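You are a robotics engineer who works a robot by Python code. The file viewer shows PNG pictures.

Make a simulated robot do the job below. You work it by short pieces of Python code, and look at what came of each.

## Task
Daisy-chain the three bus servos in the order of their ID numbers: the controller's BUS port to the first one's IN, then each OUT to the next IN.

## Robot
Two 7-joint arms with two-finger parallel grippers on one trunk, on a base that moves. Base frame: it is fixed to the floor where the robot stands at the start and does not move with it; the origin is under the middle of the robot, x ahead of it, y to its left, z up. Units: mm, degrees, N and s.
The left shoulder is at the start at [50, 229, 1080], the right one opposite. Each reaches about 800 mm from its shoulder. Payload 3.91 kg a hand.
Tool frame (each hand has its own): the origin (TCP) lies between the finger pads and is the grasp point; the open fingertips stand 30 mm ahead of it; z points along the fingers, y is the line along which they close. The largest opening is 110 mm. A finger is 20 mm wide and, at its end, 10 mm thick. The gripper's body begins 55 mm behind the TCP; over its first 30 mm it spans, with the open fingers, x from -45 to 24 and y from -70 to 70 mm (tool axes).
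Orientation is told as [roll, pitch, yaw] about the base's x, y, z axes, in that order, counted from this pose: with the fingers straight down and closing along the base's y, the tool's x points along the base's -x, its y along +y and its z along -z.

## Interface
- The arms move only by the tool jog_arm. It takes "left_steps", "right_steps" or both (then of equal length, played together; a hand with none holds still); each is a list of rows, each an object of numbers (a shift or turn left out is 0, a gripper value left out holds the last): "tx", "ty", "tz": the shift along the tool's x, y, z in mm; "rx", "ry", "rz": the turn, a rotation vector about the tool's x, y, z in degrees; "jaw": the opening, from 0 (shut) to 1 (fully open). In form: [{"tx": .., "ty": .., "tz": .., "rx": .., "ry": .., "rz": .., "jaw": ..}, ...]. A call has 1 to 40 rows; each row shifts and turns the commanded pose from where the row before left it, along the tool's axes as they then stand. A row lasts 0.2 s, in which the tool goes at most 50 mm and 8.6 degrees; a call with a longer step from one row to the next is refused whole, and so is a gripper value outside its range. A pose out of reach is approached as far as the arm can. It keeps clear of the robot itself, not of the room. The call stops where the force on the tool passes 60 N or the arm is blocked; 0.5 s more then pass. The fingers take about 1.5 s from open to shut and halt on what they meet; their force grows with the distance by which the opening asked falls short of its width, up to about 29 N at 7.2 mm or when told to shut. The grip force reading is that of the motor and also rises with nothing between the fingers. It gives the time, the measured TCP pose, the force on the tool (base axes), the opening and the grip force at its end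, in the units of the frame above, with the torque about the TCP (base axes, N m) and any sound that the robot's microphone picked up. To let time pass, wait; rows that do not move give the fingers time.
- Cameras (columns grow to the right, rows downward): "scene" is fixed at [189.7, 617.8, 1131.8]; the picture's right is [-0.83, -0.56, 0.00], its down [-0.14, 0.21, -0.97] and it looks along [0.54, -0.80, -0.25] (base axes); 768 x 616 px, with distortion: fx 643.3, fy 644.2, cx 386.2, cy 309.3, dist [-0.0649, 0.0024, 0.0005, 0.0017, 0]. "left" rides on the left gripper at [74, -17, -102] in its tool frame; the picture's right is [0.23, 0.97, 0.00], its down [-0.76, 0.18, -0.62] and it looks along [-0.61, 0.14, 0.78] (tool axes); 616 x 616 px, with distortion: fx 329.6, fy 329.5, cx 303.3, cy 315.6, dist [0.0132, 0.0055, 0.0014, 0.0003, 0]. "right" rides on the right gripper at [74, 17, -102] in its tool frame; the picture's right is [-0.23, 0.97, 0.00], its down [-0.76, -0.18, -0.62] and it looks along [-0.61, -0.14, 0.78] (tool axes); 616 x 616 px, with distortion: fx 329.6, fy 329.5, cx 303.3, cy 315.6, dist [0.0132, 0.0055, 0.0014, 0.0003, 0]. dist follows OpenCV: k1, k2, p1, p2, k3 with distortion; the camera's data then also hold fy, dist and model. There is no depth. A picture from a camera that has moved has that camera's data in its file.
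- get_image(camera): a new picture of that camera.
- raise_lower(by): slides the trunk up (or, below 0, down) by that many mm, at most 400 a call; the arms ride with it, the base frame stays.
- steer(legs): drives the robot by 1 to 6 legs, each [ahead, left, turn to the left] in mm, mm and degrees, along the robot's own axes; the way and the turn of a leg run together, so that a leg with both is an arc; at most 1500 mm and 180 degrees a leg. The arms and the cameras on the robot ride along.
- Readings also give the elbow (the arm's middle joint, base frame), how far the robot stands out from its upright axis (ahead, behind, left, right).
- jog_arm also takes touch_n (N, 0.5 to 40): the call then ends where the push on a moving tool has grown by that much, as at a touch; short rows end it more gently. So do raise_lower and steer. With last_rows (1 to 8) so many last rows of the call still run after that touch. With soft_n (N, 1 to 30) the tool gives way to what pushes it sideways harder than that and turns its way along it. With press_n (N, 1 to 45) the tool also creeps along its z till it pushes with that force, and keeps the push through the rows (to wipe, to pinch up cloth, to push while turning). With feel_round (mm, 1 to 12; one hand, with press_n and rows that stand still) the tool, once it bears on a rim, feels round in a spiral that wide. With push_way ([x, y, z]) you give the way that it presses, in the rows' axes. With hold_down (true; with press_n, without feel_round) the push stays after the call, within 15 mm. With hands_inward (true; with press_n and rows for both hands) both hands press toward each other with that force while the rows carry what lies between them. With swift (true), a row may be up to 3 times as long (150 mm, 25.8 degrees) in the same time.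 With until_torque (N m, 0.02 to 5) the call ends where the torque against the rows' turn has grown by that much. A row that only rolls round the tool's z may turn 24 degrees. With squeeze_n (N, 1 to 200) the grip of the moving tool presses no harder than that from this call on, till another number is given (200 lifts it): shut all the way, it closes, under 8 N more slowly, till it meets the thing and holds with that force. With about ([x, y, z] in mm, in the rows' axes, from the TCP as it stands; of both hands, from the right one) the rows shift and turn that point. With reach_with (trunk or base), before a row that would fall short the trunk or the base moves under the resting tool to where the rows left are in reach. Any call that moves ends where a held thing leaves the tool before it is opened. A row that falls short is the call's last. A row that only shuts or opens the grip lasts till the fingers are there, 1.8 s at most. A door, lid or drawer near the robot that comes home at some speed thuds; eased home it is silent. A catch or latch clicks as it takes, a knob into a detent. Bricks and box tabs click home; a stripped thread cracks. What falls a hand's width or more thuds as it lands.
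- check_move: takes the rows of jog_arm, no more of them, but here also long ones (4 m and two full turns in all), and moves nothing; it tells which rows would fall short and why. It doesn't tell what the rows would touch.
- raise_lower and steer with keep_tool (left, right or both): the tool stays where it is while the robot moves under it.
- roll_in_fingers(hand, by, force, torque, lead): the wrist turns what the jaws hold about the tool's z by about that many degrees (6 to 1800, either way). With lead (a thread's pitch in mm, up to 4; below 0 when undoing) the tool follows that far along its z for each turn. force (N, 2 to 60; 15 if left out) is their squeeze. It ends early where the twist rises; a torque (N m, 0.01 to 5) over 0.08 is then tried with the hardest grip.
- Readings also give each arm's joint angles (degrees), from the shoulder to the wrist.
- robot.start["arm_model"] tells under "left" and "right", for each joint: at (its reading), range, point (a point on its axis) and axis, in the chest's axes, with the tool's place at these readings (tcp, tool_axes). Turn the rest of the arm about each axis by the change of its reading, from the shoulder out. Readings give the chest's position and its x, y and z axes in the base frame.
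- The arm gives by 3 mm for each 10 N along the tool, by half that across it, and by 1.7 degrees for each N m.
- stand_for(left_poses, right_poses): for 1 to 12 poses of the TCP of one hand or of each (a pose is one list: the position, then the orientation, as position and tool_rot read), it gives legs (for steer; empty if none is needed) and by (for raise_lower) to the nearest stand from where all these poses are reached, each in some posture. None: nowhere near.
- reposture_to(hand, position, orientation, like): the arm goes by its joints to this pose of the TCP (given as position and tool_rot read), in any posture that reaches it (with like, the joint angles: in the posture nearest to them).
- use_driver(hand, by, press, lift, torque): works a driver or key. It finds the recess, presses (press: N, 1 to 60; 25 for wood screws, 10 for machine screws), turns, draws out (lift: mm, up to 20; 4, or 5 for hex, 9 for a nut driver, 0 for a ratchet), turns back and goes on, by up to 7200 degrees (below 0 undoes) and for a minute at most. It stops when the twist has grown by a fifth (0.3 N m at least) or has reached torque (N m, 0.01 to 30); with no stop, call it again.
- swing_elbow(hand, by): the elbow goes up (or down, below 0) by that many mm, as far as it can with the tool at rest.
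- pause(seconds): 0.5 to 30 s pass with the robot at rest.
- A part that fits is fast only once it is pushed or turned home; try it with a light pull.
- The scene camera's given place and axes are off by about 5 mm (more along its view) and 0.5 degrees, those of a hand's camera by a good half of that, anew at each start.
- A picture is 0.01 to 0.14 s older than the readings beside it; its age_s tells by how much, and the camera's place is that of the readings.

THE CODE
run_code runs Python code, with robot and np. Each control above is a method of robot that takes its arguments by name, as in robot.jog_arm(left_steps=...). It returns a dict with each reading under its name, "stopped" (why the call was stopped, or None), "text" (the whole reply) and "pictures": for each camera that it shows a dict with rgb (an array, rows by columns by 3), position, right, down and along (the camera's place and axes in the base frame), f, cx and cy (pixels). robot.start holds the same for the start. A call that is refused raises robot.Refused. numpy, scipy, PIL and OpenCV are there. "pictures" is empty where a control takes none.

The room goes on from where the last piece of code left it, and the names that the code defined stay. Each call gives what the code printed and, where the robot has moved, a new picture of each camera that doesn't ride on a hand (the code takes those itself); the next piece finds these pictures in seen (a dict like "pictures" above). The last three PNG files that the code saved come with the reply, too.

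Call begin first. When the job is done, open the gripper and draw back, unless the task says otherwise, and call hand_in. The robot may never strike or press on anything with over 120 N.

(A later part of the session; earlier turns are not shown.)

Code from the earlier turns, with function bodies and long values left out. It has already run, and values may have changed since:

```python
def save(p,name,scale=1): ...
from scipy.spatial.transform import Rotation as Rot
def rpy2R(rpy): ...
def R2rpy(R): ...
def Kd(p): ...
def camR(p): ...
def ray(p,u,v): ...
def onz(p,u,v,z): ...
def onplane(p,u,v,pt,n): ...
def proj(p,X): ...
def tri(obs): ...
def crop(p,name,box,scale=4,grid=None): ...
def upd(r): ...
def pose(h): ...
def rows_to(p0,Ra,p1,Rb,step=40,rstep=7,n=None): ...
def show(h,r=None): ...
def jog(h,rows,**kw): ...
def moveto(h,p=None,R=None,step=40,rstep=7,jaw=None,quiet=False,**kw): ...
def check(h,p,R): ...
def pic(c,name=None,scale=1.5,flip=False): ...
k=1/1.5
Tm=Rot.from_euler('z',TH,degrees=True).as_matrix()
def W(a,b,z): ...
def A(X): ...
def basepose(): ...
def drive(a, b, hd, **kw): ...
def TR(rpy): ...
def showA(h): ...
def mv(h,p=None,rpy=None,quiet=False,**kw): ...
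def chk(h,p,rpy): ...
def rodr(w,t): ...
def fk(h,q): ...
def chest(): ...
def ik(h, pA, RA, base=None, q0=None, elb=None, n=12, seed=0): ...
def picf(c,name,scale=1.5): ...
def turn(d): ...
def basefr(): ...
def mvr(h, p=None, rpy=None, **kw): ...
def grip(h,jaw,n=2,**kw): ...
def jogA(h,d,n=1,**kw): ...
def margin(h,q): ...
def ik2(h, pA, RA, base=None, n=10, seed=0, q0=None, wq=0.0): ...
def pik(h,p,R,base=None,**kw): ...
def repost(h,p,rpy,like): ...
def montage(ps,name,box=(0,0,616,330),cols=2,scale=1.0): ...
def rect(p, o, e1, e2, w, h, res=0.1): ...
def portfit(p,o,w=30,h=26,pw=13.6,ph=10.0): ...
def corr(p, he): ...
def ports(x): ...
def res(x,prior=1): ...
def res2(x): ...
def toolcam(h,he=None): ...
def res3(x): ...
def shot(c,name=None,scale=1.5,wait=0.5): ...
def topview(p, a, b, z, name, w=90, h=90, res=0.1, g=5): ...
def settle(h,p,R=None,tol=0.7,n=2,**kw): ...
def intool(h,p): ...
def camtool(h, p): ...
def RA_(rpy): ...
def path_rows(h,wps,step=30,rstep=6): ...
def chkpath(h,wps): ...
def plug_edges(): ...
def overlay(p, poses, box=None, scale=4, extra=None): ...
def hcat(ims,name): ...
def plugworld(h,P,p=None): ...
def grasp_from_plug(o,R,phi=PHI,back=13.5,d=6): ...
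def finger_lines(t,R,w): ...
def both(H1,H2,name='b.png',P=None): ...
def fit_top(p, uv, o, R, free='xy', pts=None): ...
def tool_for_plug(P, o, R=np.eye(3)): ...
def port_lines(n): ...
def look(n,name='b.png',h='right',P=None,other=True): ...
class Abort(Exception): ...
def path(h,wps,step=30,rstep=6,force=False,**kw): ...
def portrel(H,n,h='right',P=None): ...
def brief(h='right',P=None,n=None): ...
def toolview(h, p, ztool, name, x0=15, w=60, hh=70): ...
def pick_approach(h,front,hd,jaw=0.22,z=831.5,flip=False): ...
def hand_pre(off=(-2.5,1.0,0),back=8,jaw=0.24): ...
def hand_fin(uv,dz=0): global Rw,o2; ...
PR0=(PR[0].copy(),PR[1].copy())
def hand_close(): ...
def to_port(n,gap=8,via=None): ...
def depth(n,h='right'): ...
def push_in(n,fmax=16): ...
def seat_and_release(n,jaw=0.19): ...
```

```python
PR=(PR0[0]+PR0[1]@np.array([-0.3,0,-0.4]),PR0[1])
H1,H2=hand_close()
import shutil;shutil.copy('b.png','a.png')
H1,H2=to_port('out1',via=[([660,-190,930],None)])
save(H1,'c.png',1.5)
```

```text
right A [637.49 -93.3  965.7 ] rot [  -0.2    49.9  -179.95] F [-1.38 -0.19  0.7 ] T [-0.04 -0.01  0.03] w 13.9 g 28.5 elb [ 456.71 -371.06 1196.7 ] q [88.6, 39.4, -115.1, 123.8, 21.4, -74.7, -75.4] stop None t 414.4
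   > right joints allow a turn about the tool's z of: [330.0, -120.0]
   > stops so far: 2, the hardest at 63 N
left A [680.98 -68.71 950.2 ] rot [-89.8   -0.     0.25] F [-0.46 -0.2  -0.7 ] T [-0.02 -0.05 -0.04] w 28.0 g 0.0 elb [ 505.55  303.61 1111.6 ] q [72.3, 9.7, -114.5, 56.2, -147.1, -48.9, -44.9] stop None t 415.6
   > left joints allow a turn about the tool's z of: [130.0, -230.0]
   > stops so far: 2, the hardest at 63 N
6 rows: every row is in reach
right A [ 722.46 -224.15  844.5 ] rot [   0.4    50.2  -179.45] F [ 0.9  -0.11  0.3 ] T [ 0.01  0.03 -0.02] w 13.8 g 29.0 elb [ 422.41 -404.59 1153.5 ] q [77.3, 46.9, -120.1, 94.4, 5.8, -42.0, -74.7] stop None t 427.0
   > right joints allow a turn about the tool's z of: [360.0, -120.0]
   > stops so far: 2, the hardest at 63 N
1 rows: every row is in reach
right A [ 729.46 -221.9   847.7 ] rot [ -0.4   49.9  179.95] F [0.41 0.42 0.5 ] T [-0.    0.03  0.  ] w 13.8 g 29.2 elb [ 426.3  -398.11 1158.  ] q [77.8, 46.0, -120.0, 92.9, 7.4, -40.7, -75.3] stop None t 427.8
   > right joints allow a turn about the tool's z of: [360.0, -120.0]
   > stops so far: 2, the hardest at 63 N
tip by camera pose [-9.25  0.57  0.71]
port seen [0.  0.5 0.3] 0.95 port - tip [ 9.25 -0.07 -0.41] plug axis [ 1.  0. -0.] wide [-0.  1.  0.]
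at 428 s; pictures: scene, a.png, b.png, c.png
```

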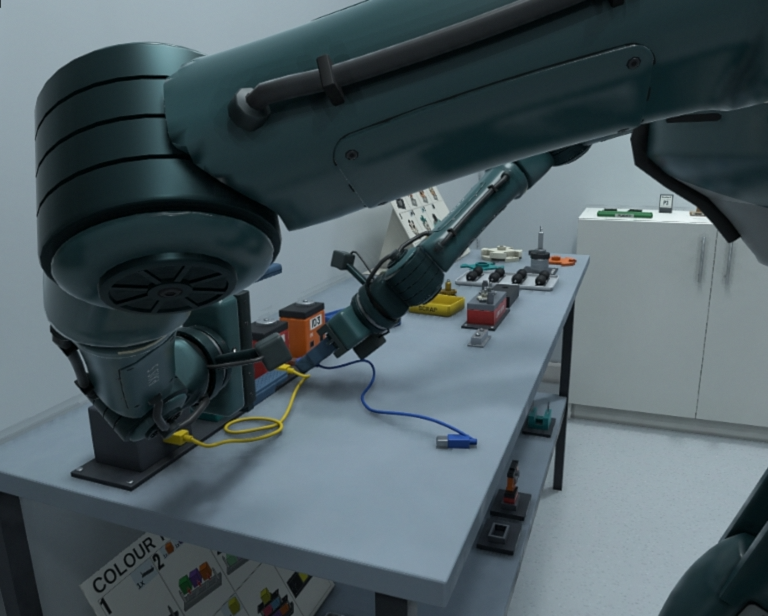

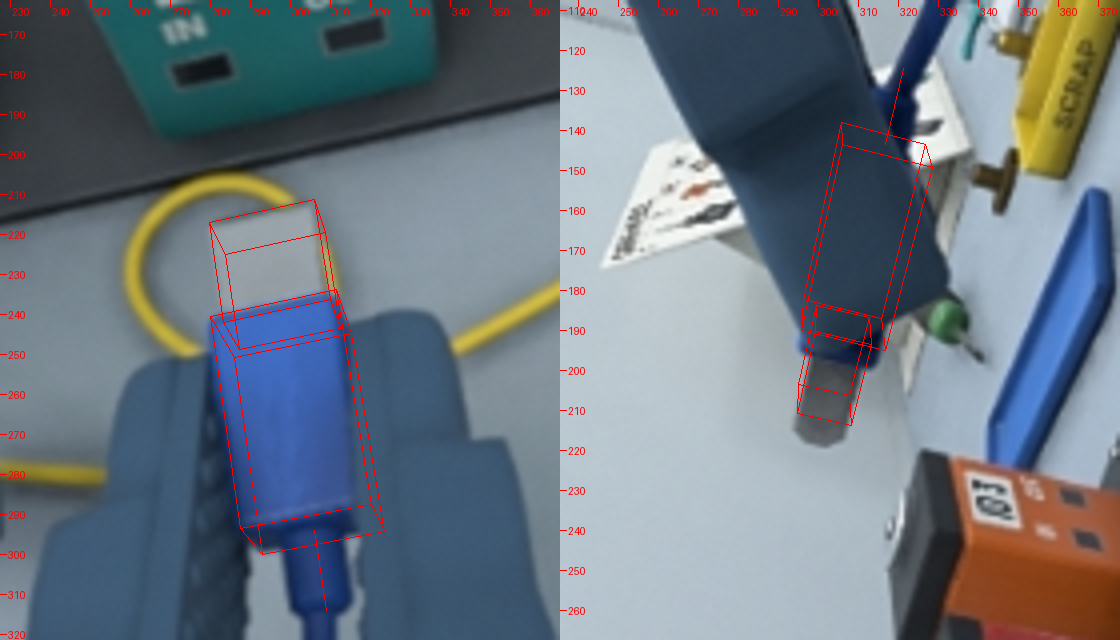

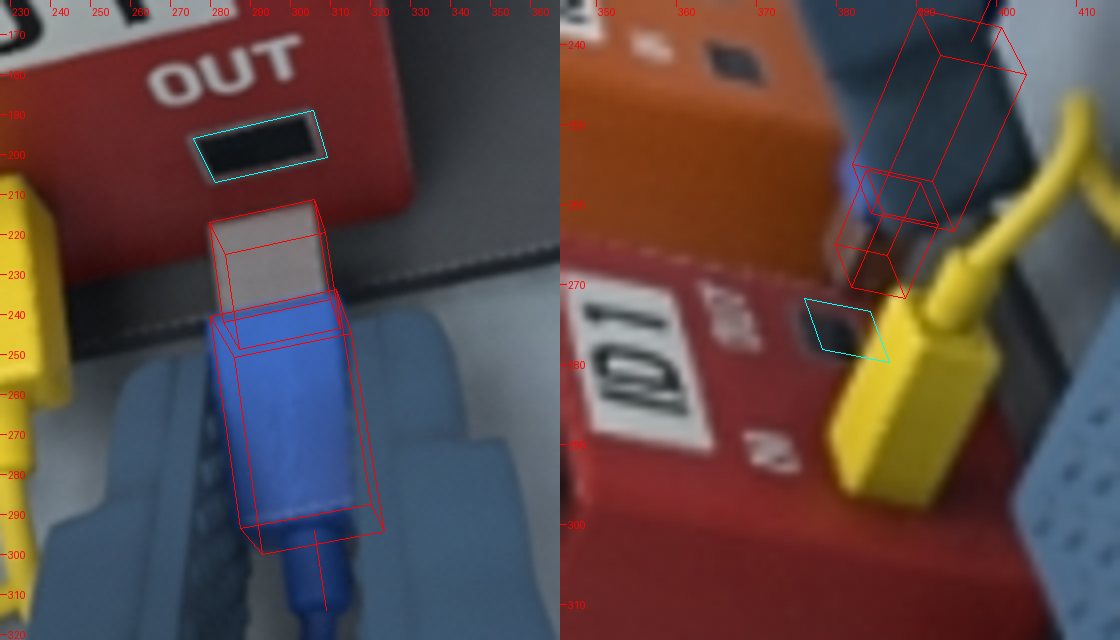

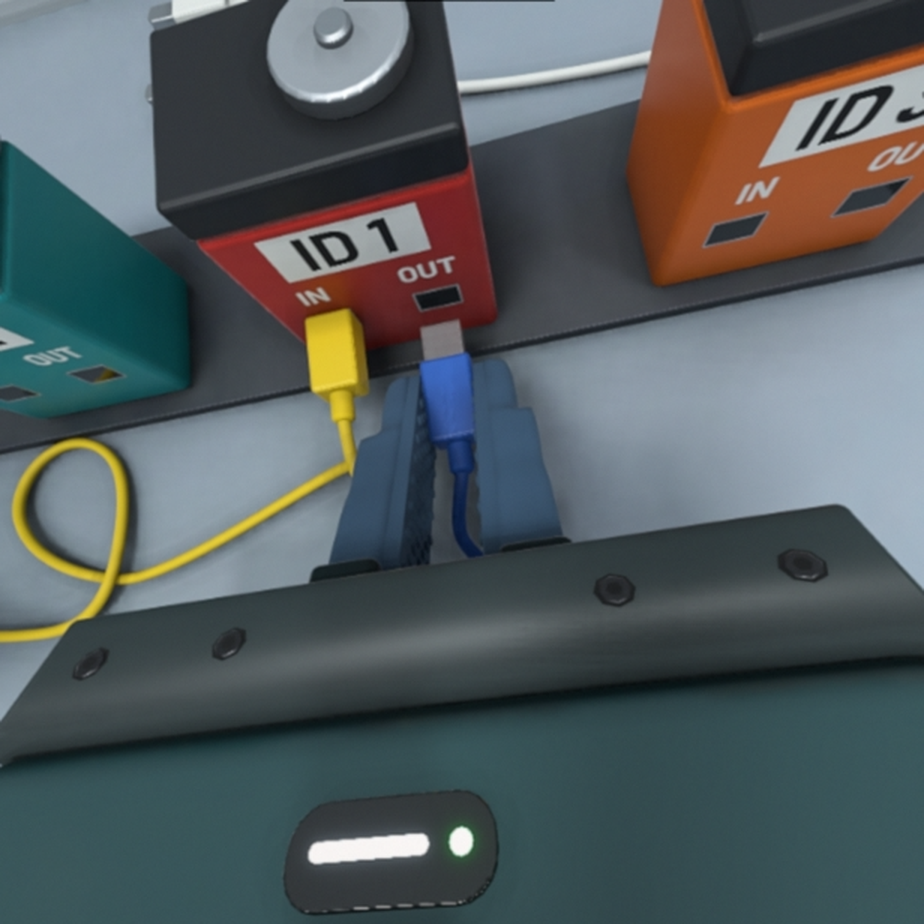

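```python
jogA('right',[5,0,0],3)
ok=push_in('out1');print(ok)
H1,H2=look('out1','a.png')
if ok: H1=seat_and_release('out1')
```

```text
tip [-3.58  0.32  0.59] F [ 0.13 -0.34 -0.6 ] T [ 0.01 -0.01 -0.01] w 13.8 []
tip [0.36 0.94 0.49] F [ 0.44  0.1  -0.2 ] T [-0.02 -0.01  0.  ] w 13.8 []
tip [ 1.45  1.27 -0.31] F [-0.38 -0.73  0.3 ] T [ 0.    0.02 -0.04] w 13.8 []
tip [ 2.37 -0.15  0.29] F [-2.2  -0.61  0.6 ] T [-0.04  0.03  0.01] w 13.8 []
tip [ 4.01 -0.03 -0.19] F [-3.76 -0.25  1.1 ] T [-0.01  0.03 -0.03] w 13.8 []
tip [ 5.35 -0.04  0.51] F [-2.07 -1.36 -0.1 ] T [-0.01  0.04 -0.05] w 13.8 []
tip [7.08 1.12 0.71] F [-4.95 -1.4   1.6 ] T [ 0.    0.02 -0.02] w 13.8 []
tip [7.87 1.06 0.63] F [-7.54 -1.92  1.3 ] T [-0.    0.07 -0.04] w 13.8 []
tip [9.51 0.96 0.5 ] F [-10.09  -0.09   2.1 ] T [-0.06  0.1   0.01] w 13.8 []
tip [12.03  0.07  0.45] F [-8.21 -0.84  1.8 ] T [-0.04  0.07 -0.08] w 13.8 ['heard: snap']
tip [13.36  0.48 -0.25] F [-7.94 -1.01  1.  ] T [-0.    0.03 -0.04] w 13.8 []
True
tip by camera pose [11.9   0.04  0.58]
tip [13.48  0.53 -0.27] F [-11.51  -0.89   4.1 ] T [-0.02  0.   -0.05] w 13.8 []
tip [13.51  0.63 -0.27] F [-14.44  -1.53   4.7 ] T [-0.01  0.02 -0.01] w 13.8 []
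tip [13.48  0.45 -0.17] F [-8.69 -1.14  1.4 ] T [-0.04  0.09 -0.01] w 13.8 []
tip [13.48  0.45 -0.27] F [-4.17  0.16  0.1 ] T [0.02 0.08 0.02] w 13.8 []
tip [13.42  0.46 -0.21] F [2.5  0.13 0.2 ] T [-0.   -0.01  0.02] w 13.8 []
tip [13.42  0.46 -0.21] F [-0.35  0.7   0.2 ] T [-0.03 -0.    0.07] w 13.8 []
right A [ 752.47 -222.8   846.6 ] rot [ -0.3   49.9  179.75] F [ 0.22 -0.36  0.2 ] T [ 0.01 -0.    0.03] w 20.8 g 0.1 elb [ 434.06 -389.15 1156.8 ] q [78.2, 43.3, -119.8, 87.5, 10.3, -37.8, -76.8] stop None t 442.8
   > right joints allow a turn about the tool's z of: [360.0, -120.0]
   > stops so far: 2, the hardest at 63 N
right A [ 713.74 -221.9   880.  ] rot [ -0.3   49.9  179.75] F [-0.52  0.43 -0.1 ] T [-0.04 -0.01  0.  ] w 20.8 g 0.1 elb [ 418.76 -414.   1178.2 ] q [81.9, 49.7, -121.0, 100.5, 9.9, -44.0, -77.6] stop None t 444.3
   > right joints allow a turn about the tool's z of: [360.0, -120.0]
   > stops so far: 2, the hardest at 63 N
at 445 s; pictures: scene, a.png, b.png
```

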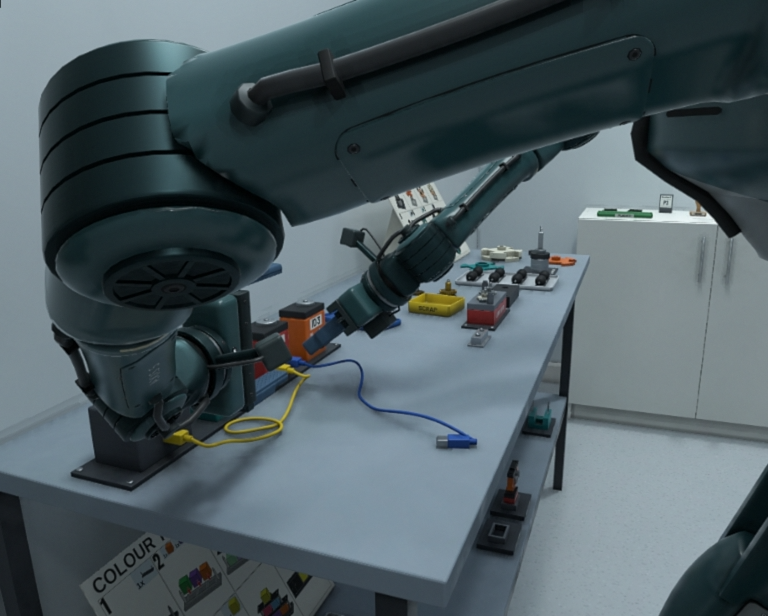

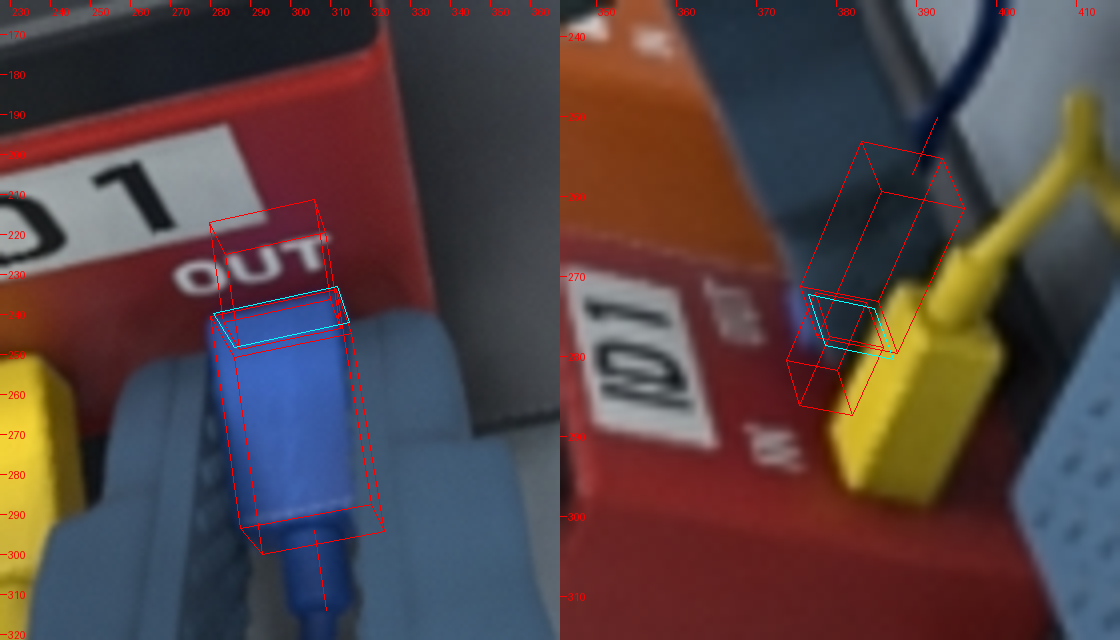

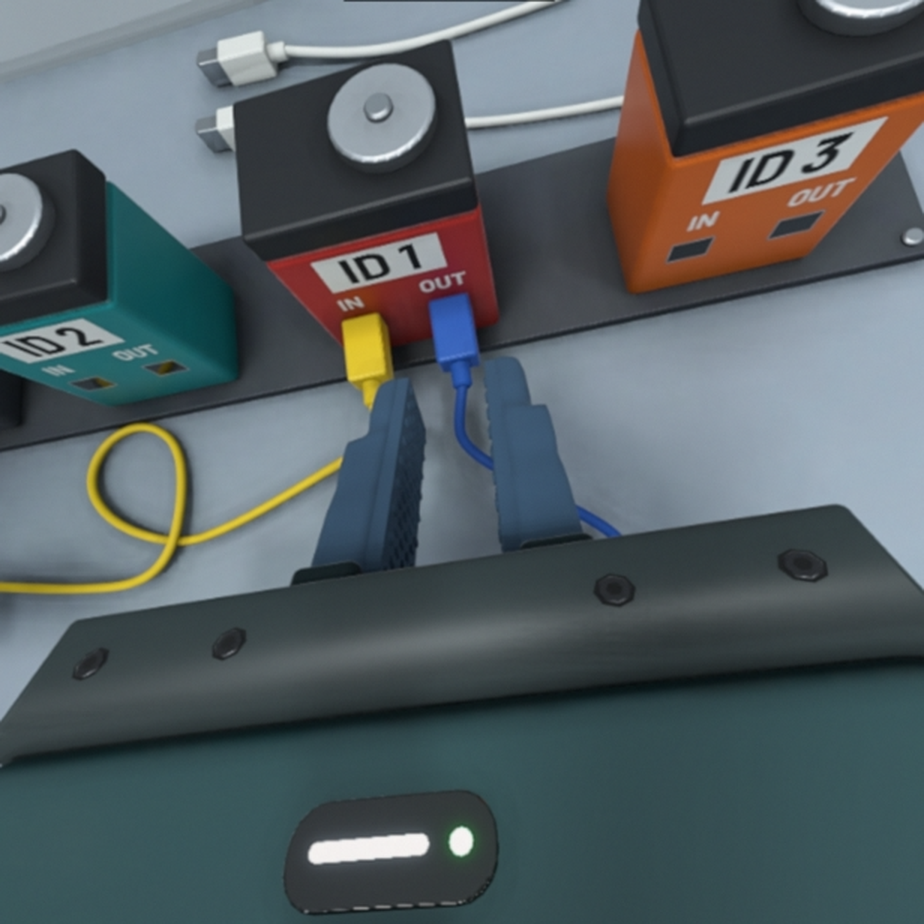

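```python
path('right',[([660,-260,960],[0,50,180]),([630,-340,1040],[0,50,180])])
print(A(onz(seen['scene'],455,441,797)))
jog('left',[dict(jaw=0.3)])
path('left',[([660,-10,980],[-90,0,0]),([600,-20,980],[-40,0,70]),([520,-70,920],[0,0,50])])
Y1=shot('left','a.png')
topview(Y1,490,-90,812,'b.png',w=120,h=120,res=0.125)
```

```text
6 rows: every row is in reach
right A [ 629.58 -339.33 1040.2 ] rot [ -0.3   49.9  179.45] F [-0.26 -0.66 -0.9 ] T [0.01 0.02 0.  ] w 20.8 g 0.1 elb [ 234.68 -498.97 1215.4 ] q [106.9, 88.8, -118.7, 124.6, 43.0, -43.9, -123.0] stop None t 446.8
   > right joints allow a turn about the tool's z of: [290.0, -50.0]
   > stops so far: 2, the hardest at 63 N
[ 492.68 -107.74  797.  ]
18 rows: every row is in reach
left A [520.07 -70.99 920.  ] rot [-0.1   0.4  50.15] F [-0.51  0.02 -0.7 ] T [-0.02  0.03  0.02] w 32.6 g 0.1 elb [ 482.12  227.25 1067.4 ] q [60.6, -4.6, -78.8, 86.4, -120.4, 99.8, -44.2] stop None t 453.9
   > left joints allow a turn about the tool's z of: [130.0, -230.0]
   > stops so far: 2, the hardest at 63 N
at 454 s; pictures: scene, a.png, b.png
```

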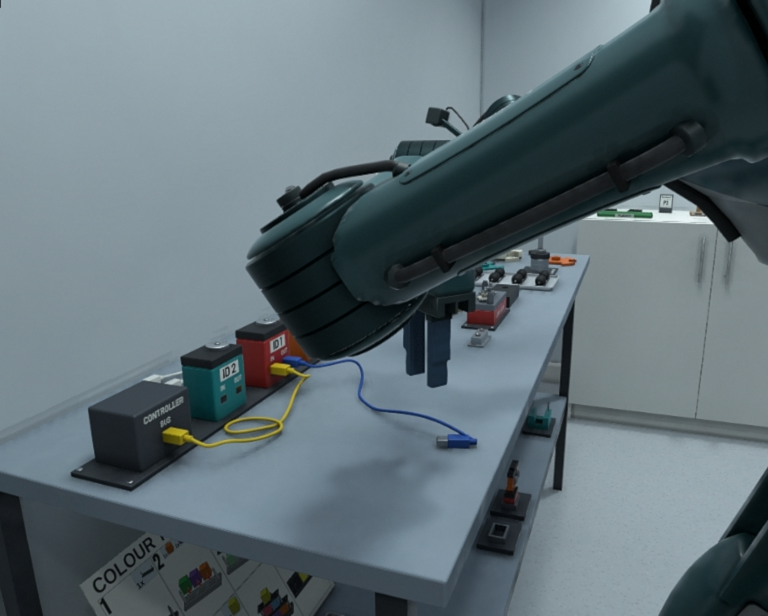

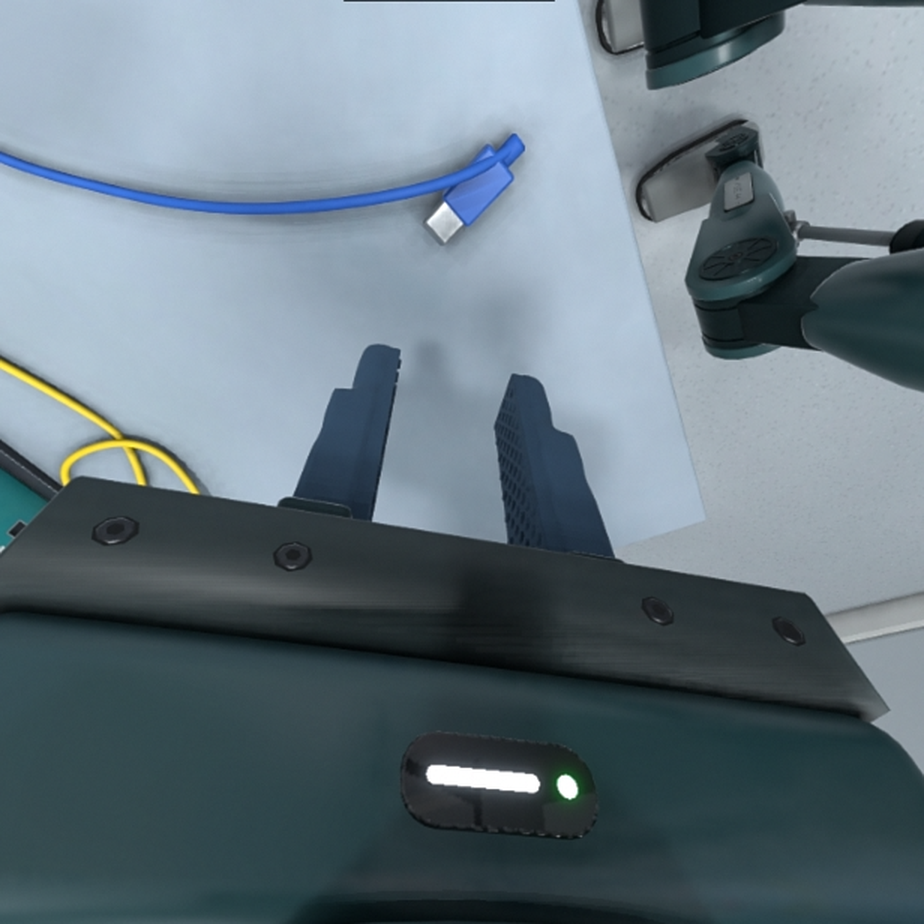

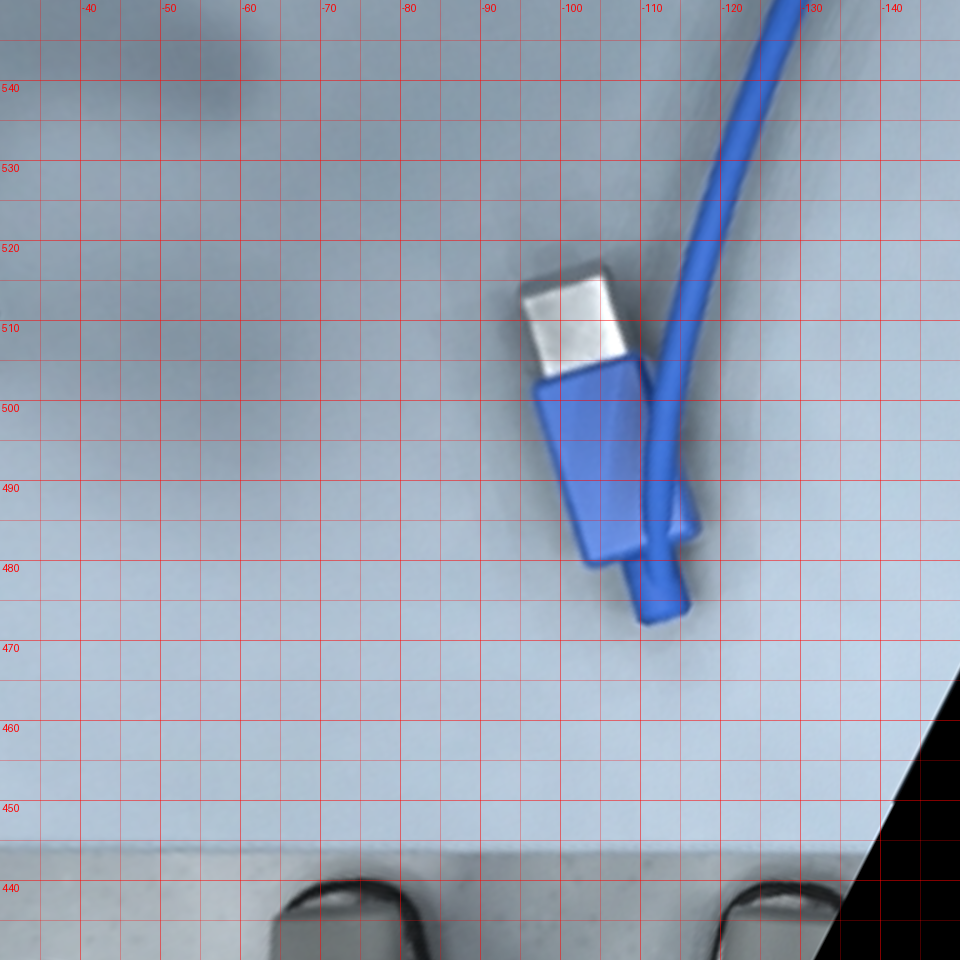

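```python
for u,v in [(300,208),(200,204),(100,188),(5,159)]: print(A(onz(Y1,u*k,v*k,803)))
r=upd(robot.swing_elbow(hand='left',by=80))
path('left',[([545,-120,890],[0,0,110]),([545,-128,860],[0,0,155])])
Y1=shot('left','a.png')
topview(Y1,520,-120,804,'b.png',w=120,h=120,res=0.125)
```

```text
[ 559.71 -130.92  803.  ]
[ 594.56 -149.82  803.  ]
[ 625.28 -171.07  803.  ]
[ 648.82 -192.91  803.  ]
14 rows: every row is in reach
left A [ 543.51 -128.08  858.8 ] rot [ -0.1   -0.1  155.25] F [ 0.03 -0.73  0.3 ] T [-0.02  0.    0.01] w 32.6 g 0.1 elb [ 478.52  162.24 1099.9 ] q [67.2, -16.6, -94.7, 61.8, -110.3, 81.8, 56.2] stop None t 459.6
   > left joints allow a turn about the tool's z of: [230.0, -120.0]
   > stops so far: 2, the hardest at 63 N
at 460 s; pictures: scene, a.png, b.png
```

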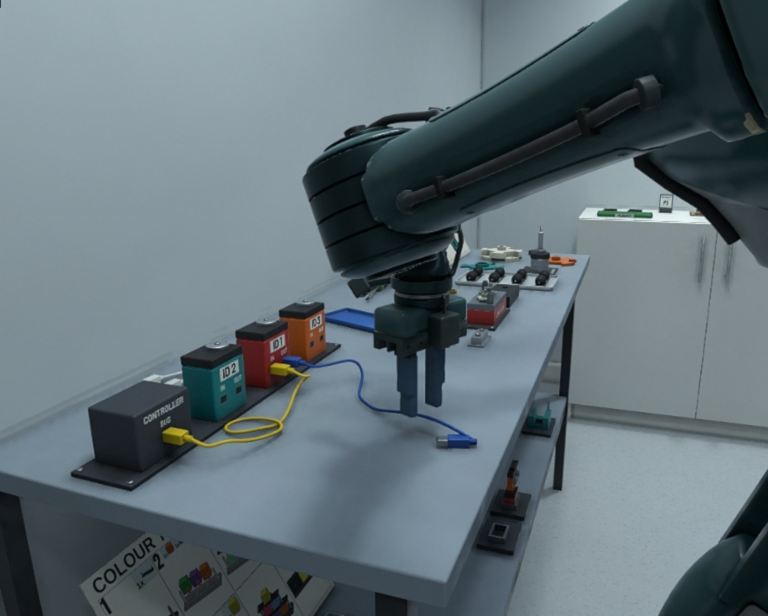

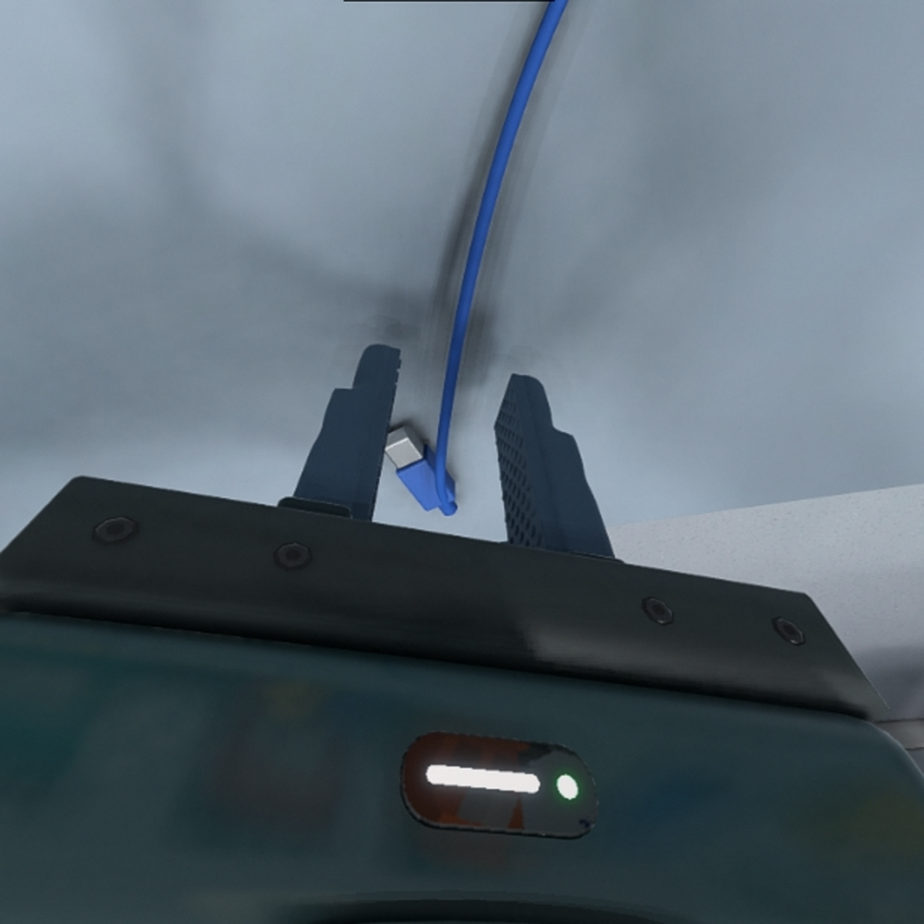

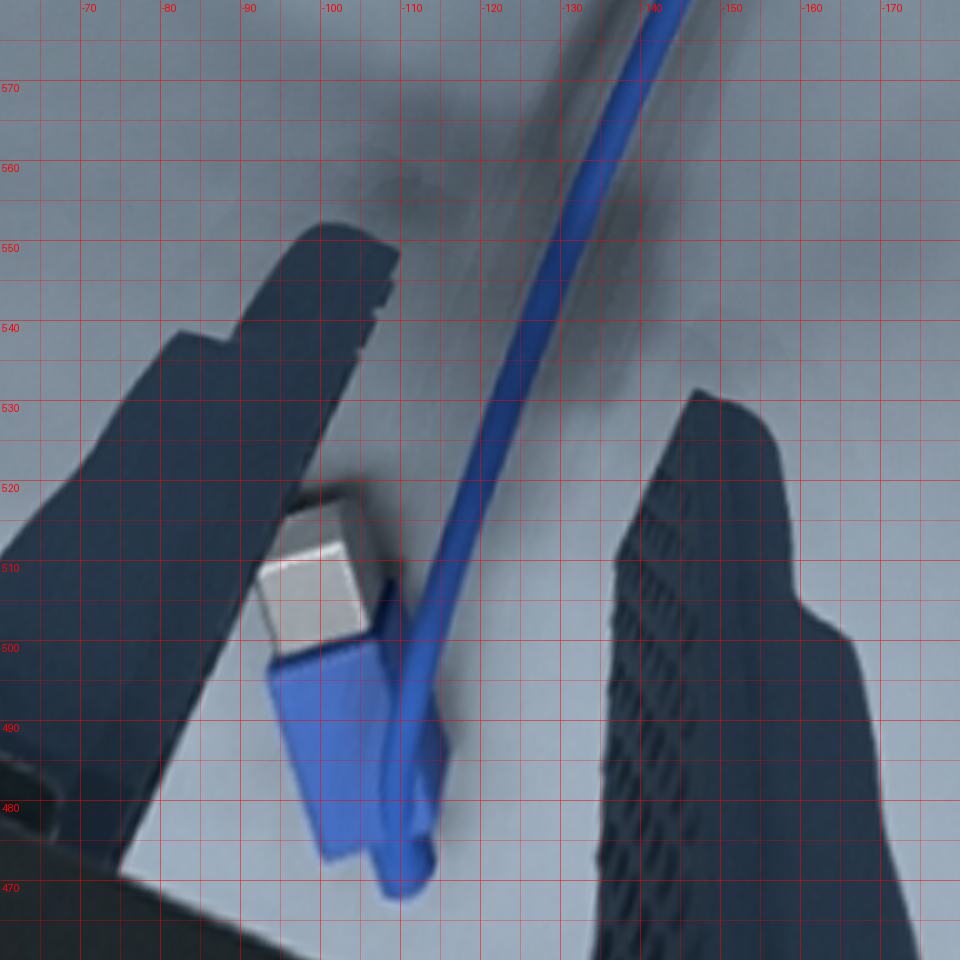

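```python
path('left',[([545,-128,832],None)],step=5,touch_n=3)
grip('left',0.0,n=3)
c=np.array([473,-113.]);wps=[]
for ang,z in [(-15,840),(-35,842),(-55,842),(-75,840),(-95,837)]:
    wps.append(([c[0]+72*np.cos(np.radians(ang)),c[1]+72*np.sin(np.radians(ang)),z],[0,0,155+(ang+12)*0.85]))
path('left',wps,step=8,rstep=5)
Y1=shot('left','a.png')
```

```text
1 rows: every row is in reach
left A [ 544.68 -128.36  831.9 ] rot [ -0.1   -0.1  154.95] F [-0.04 -0.61  0.  ] T [0.01 0.01 0.  ] w 32.6 g 0.0 elb [ 472.62  155.93 1083.5 ] q [64.7, -17.7, -96.5, 57.6, -111.4, 78.9, 54.1] stop None t 461.7
   > left joints allow a turn about the tool's z of: [220.0, -120.0]
   > stops so far: 2, the hardest at 63 N
left A [ 544.68 -128.36  831.9 ] rot [ -0.1   -0.1  154.95] F [-1.2  1.  -0.8] T [-0.02 -0.01  0.01] w 3.0 g 29.2 elb [ 472.41  153.72 1088.8 ] q [64.7, -17.7, -96.5, 57.6, -111.4, 78.9, 54.1] stop None t 463.0
   > left joints allow a turn about the tool's z of: [220.0, -120.0]
   > stops so far: 2, the hardest at 63 N
13 rows: left hand would fall short: row 6, 7, 8, 9, 10, 11, 12, 13 (row 6: the arm would meet the robot's body; short by 8.0 mm and 6.0 degrees; no clear posture reaches the last pose from here; it does with the base -71.0 mm ahead and -71.0 to the left; it does with the tool turned by [-9.0, -12.0, 0.0] degrees about the base axes; with reach_with the robot looks for a place from which the rows are in reach)
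Traceback (most recent call last):
  File "code91", line 7, in <module>
    path('left',wps,step=8,rstep=5)
    ~~~~^^^^^^^^^^^^^^^^^^^^^^^^^^^
  File "code59", line 4, in path
    if not chkpath(h,wps) and not force: raise Abort('not in reach')
                                         ^^^^^^^^^^^^^^^^^^^^^^^^^^^
Abort: not in reach
at 463 s; pictures: scene
```

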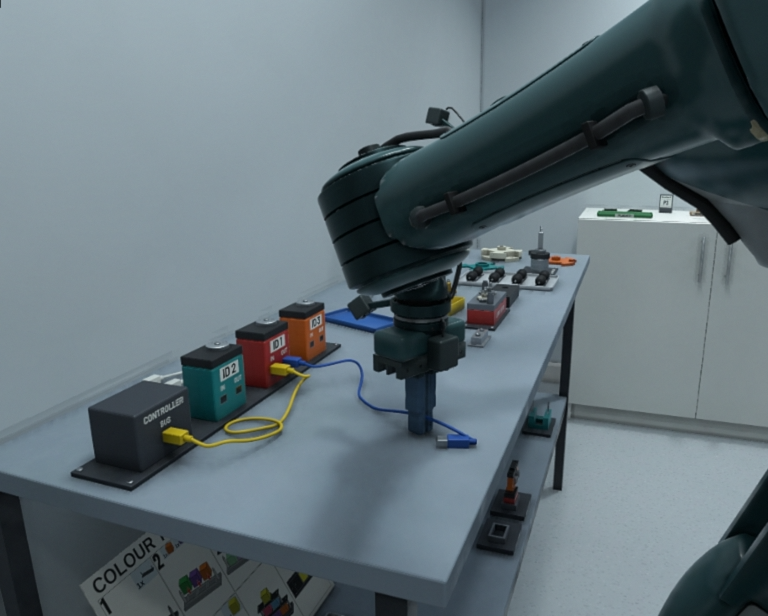

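```python
jogA('left',[0,0,6],2)
r=upd(robot.steer(legs=[[-50,-90,0]],keep_tool='left'));showA('left');showA('right');print(A(basepose()[0]))
path('left',wps,step=8,rstep=5)
Y1=shot('left','a.png')
```

```text
left A [ 544.45 -129.33  838.9 ] rot [ -0.1   -0.1  154.95] F [-0.5 -0.4 -0.4] T [ 0.01  0.01 -0.01] w 3.0 g 28.0 elb [ 442.76  146.93 1094.9 ] q [66.5, -2.1, -93.6, 68.5, -111.1, 79.4, 48.5] stop None t 466.4
   > stops so far: 2, the hardest at 63 N
right A [ 579.63 -432.36 1039.4 ] rot [ -0.3   49.8  179.35] F [-0.38 -0.32 -0.3 ] T [0.01 0.04 0.  ] w 20.8 g 0.0 elb [ 182.37 -588.05 1212.  ] q [107.2, 88.8, -118.4, 124.6, 43.6, -44.3, -123.4] stop None t 466.4
   > stops so far: 2, the hardest at 63 N
[111.29 -49.63   0.  ]
13 rows: every row is in reach
left A [ 466.62 -182.82  836.1 ] rot [-0.2   0.   84.65] F [-1.07  0.25 -0.5 ] T [-0.04 -0.   -0.03] w 3.0 g 28.5 elb [ 440.78  107.95 1101.5 ] q [68.6, -9.8, -102.1, 74.1, -108.6, 76.8, -6.7] stop None t 470.0
   > left joints allow a turn about the tool's z of: [160.0, -200.0]
   > stops so far: 2, the hardest at 63 N
at 471 s; pictures: scene, a.png
```

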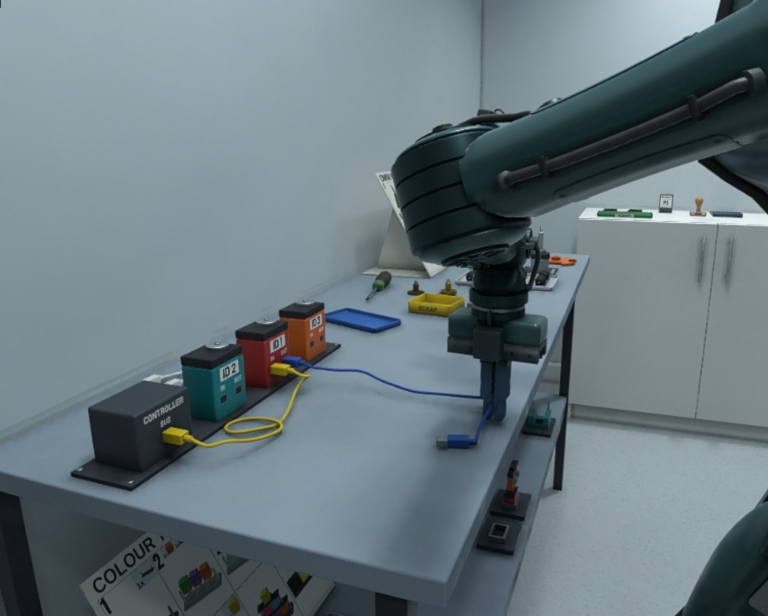

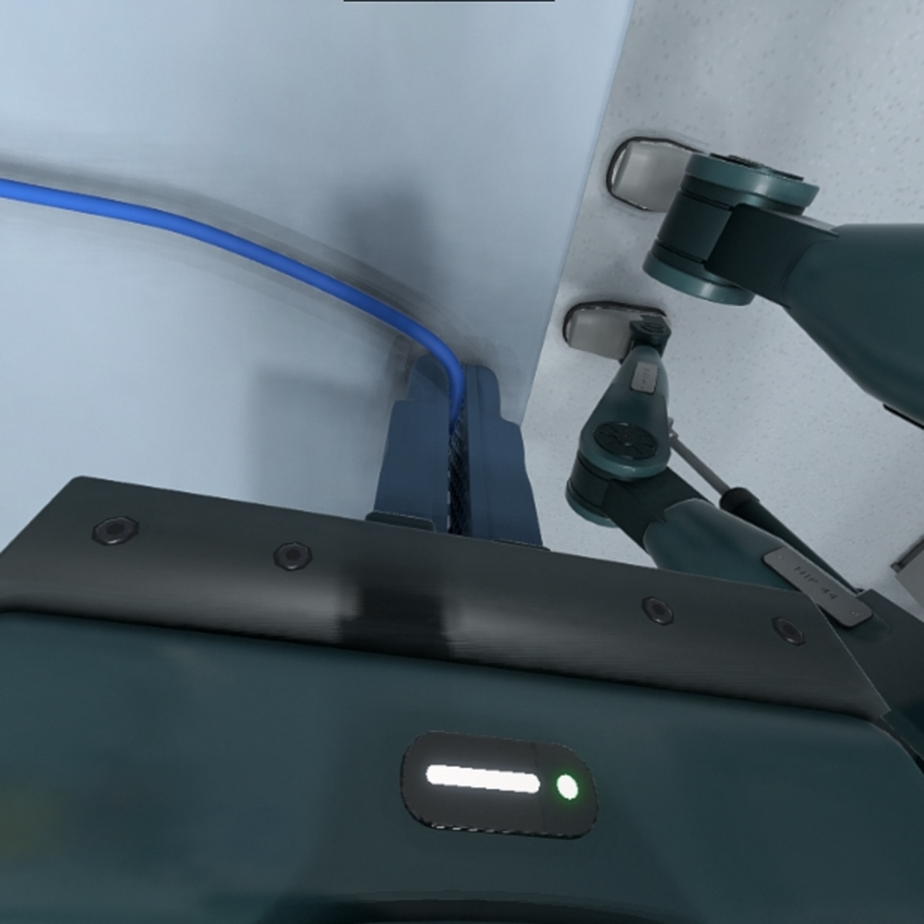

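```python
grip('left',0.2)
jogA('left',[0,0,50],4)
path('left',[([510,-90,900],[0,0,50])])
Y1=shot('left','a.png')
topview(Y1,490,-120,812,'b.png',w=120,h=120,res=0.125)
```

```text
left A [ 466.69 -184.27  837.1 ] rot [ 0.    0.   84.35] F [-0.25 -1.07 -0.1 ] T [ 0.01 -0.01  0.03] w 22.0 g 0.3 elb [ 440.78  107.95 1101.5 ] q [68.6, -9.8, -102.2, 74.1, -108.5, 76.8, -7.0] stop None t 471.6
   > left joints allow a turn about the tool's z of: [160.0, -200.0]
   > stops so far: 2, the hardest at 63 N
5 rows: every row is in reach
left A [509.42 -90.06 902.  ] rot [-0.3   0.   49.95] F [-0.82 -0.01 -0.4 ] T [-0.02  0.   -0.01] w 21.8 g 0.1 elb [ 462.87  200.04 1150.4 ] q [78.8, 8.0, -99.6, 90.9, -101.7, 79.0, -45.0] stop None t 474.8
   > left joints allow a turn about the tool's z of: [120.0, -240.0]
   > stops so far: 2, the hardest at 63 N
at 475 s; pictures: scene, a.png, b.png
```

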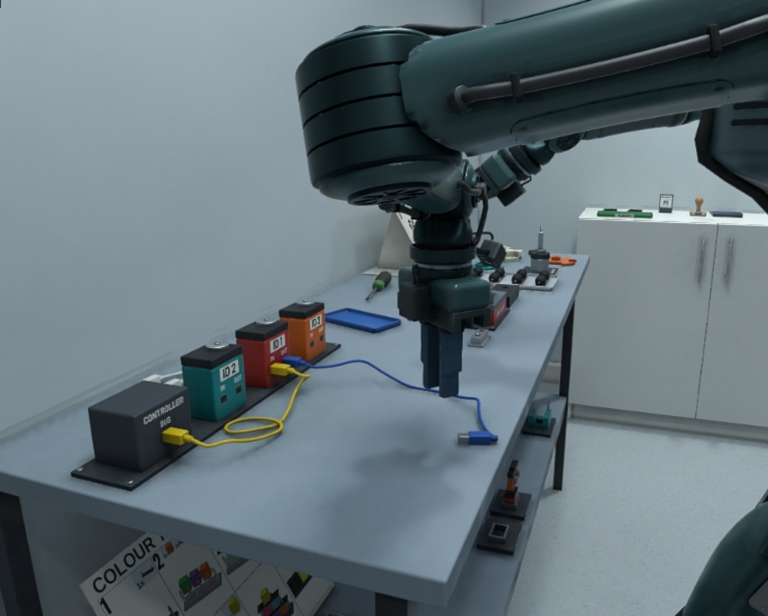

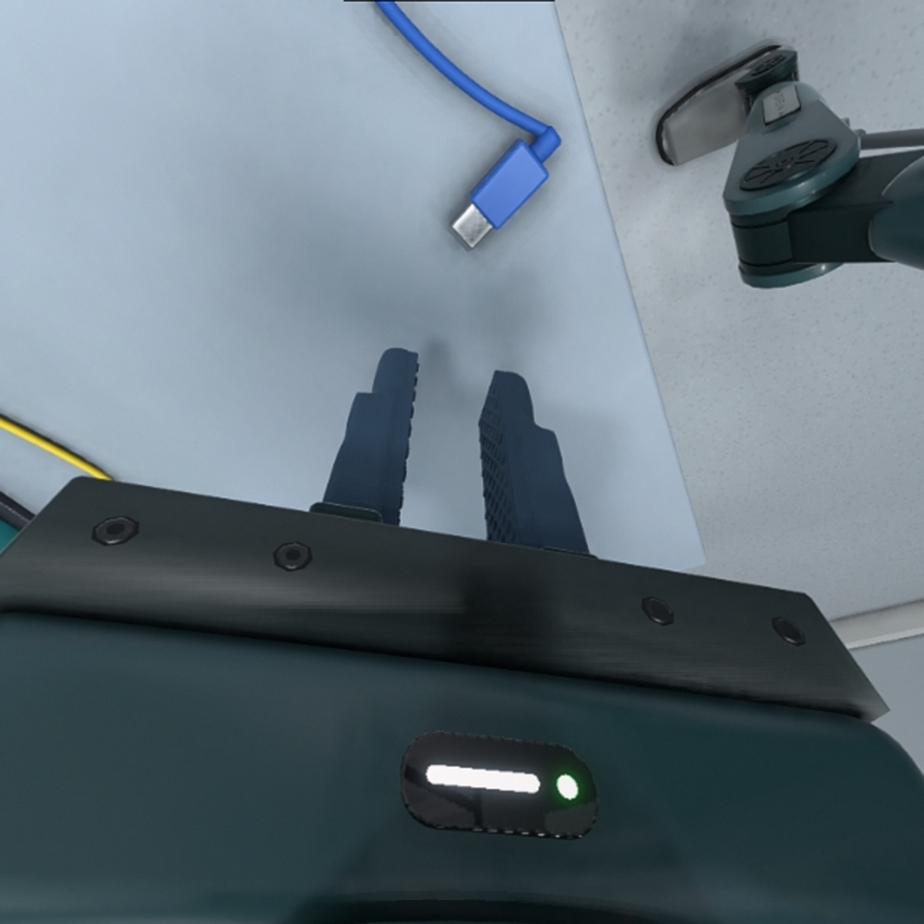

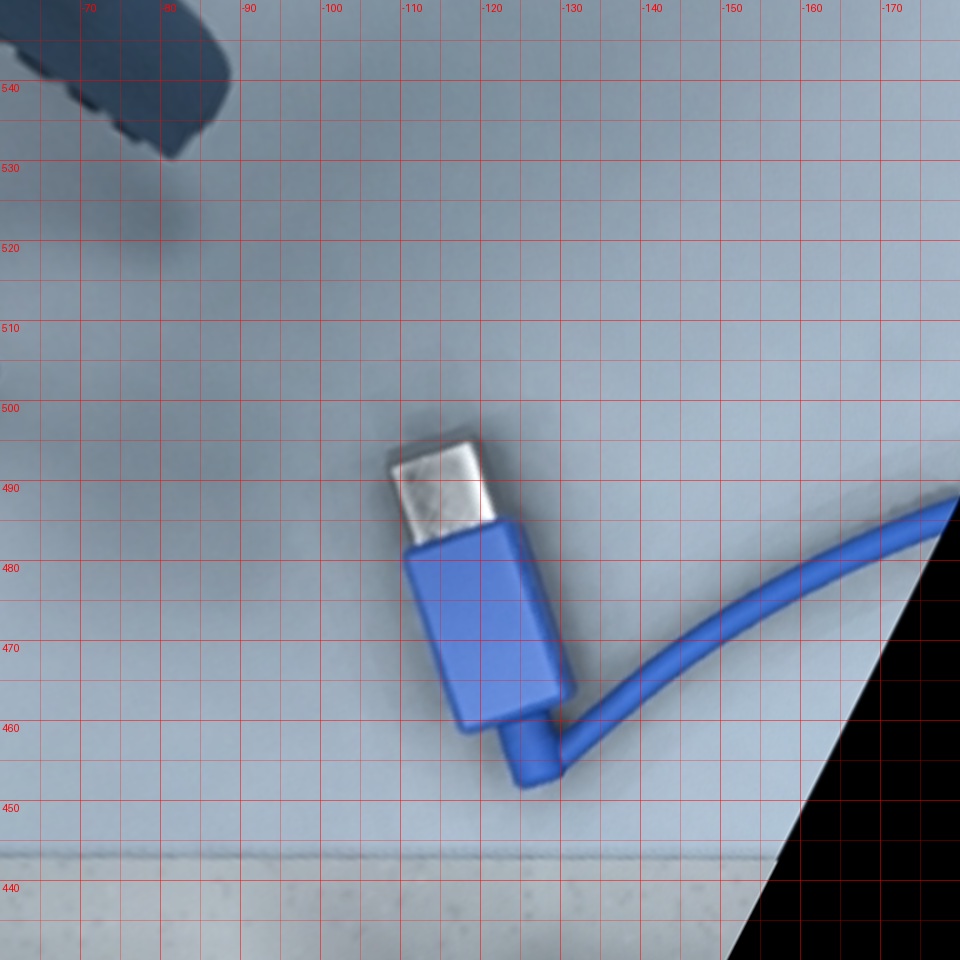

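```python
path('left',[([540,100,1000],[-20,0,60]),([560,220,1020],[-40,0,70])])
drive(70,30,0)
showA('left');showA('right')
def flatplug(front,hd,z=806.3):
    return W(front[0],front[1],z),Tm@Rot.from_euler('z',hd,degrees=True).as_matrix()
PHI2=45
of,Rf=flatplug([483.2,-117],18.5)
# fingertip corner 0.7 above the table
dd=(6-0.7-10*np.sin(np.radians(PHI2)))/np.cos(np.radians(PHI2));print(dd)
g,G=grasp_from_plug(of,Rf,PHI2,back=10.0,d=dd)
print(A(g),R2rpy(Tm.T@G))
path('right',[([500,-230,940],[0,45,190]),(A(g)+[0,0,50],Tm.T@G)])
H1=shot('right','a.png');topview(H1,475,-120,812,'b.png',w=90,h=90)
```

```text
8 rows: every row is in reach
left A [ 559.83  220.87 1018.2 ] rot [-39.5   -0.    70.35] F [-0.19 -0.37 -0.2 ] T [-0.01  0.    0.02] w 21.8 g 0.0 elb [ 239.77  479.   1202.6 ] q [80.8, 78.7, -90.8, 128.6, -122.5, 50.9, -48.9] stop None t 478.3
   > left joints allow a turn about the tool's z of: [120.0, -220.0]
   > stops so far: 2, the hardest at 63 N
base [68.05 31.13  0.  ] -0.5500000000000007 None [501.0, 295.0, 592.0, 600.0] chest [  68.69   29.95 1215.3 ]
left A [ 519.72  301.4  1019.5 ] rot [-39.5   -0.    70.35] F [ 0.34 -0.29 -0.3 ] T [-0.   -0.01  0.  ] w 21.8 g 0.1 elb [ 201.67  558.03 1199.4 ] q [80.9, 78.6, -90.8, 128.5, -122.3, 51.0, -49.0] stop None t 479.9
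   > stops so far: 2, the hardest at 63 N
right A [ 537.91 -352.57 1039.  ] rot [ -0.3   49.8  179.45] F [ 0.08 -0.53  0.1 ] T [ 0.03 -0.02  0.  ] w 20.8 g 0.0 elb [ 140.45 -509.56 1213.1 ] q [107.2, 88.8, -118.4, 124.6, 43.6, -44.3, -123.4] stop None t 479.9
   > stops so far: 2, the hardest at 63 N
-2.5046681194225955
[ 451.92 -127.47  829.28] [   0.    45.  -161.5]
7 rows: every row is in reach
right A [ 453.28 -126.05  879.5 ] rot [   0.2    45.3  -161.65] F [-0.05  0.22 -0.1 ] T [ 0.   -0.03 -0.02] w 20.8 g 0.1 elb [ 310.66 -437.65 1151.6 ] q [75.1, 52.4, -122.7, 131.0, -0.2, -60.3, -83.5] stop None t 482.6
   > right joints allow a turn about the tool's z of: [360.0, -110.0]
   > stops so far: 2, the hardest at 63 N
at 483 s; pictures: scene, a.png, b.png
```

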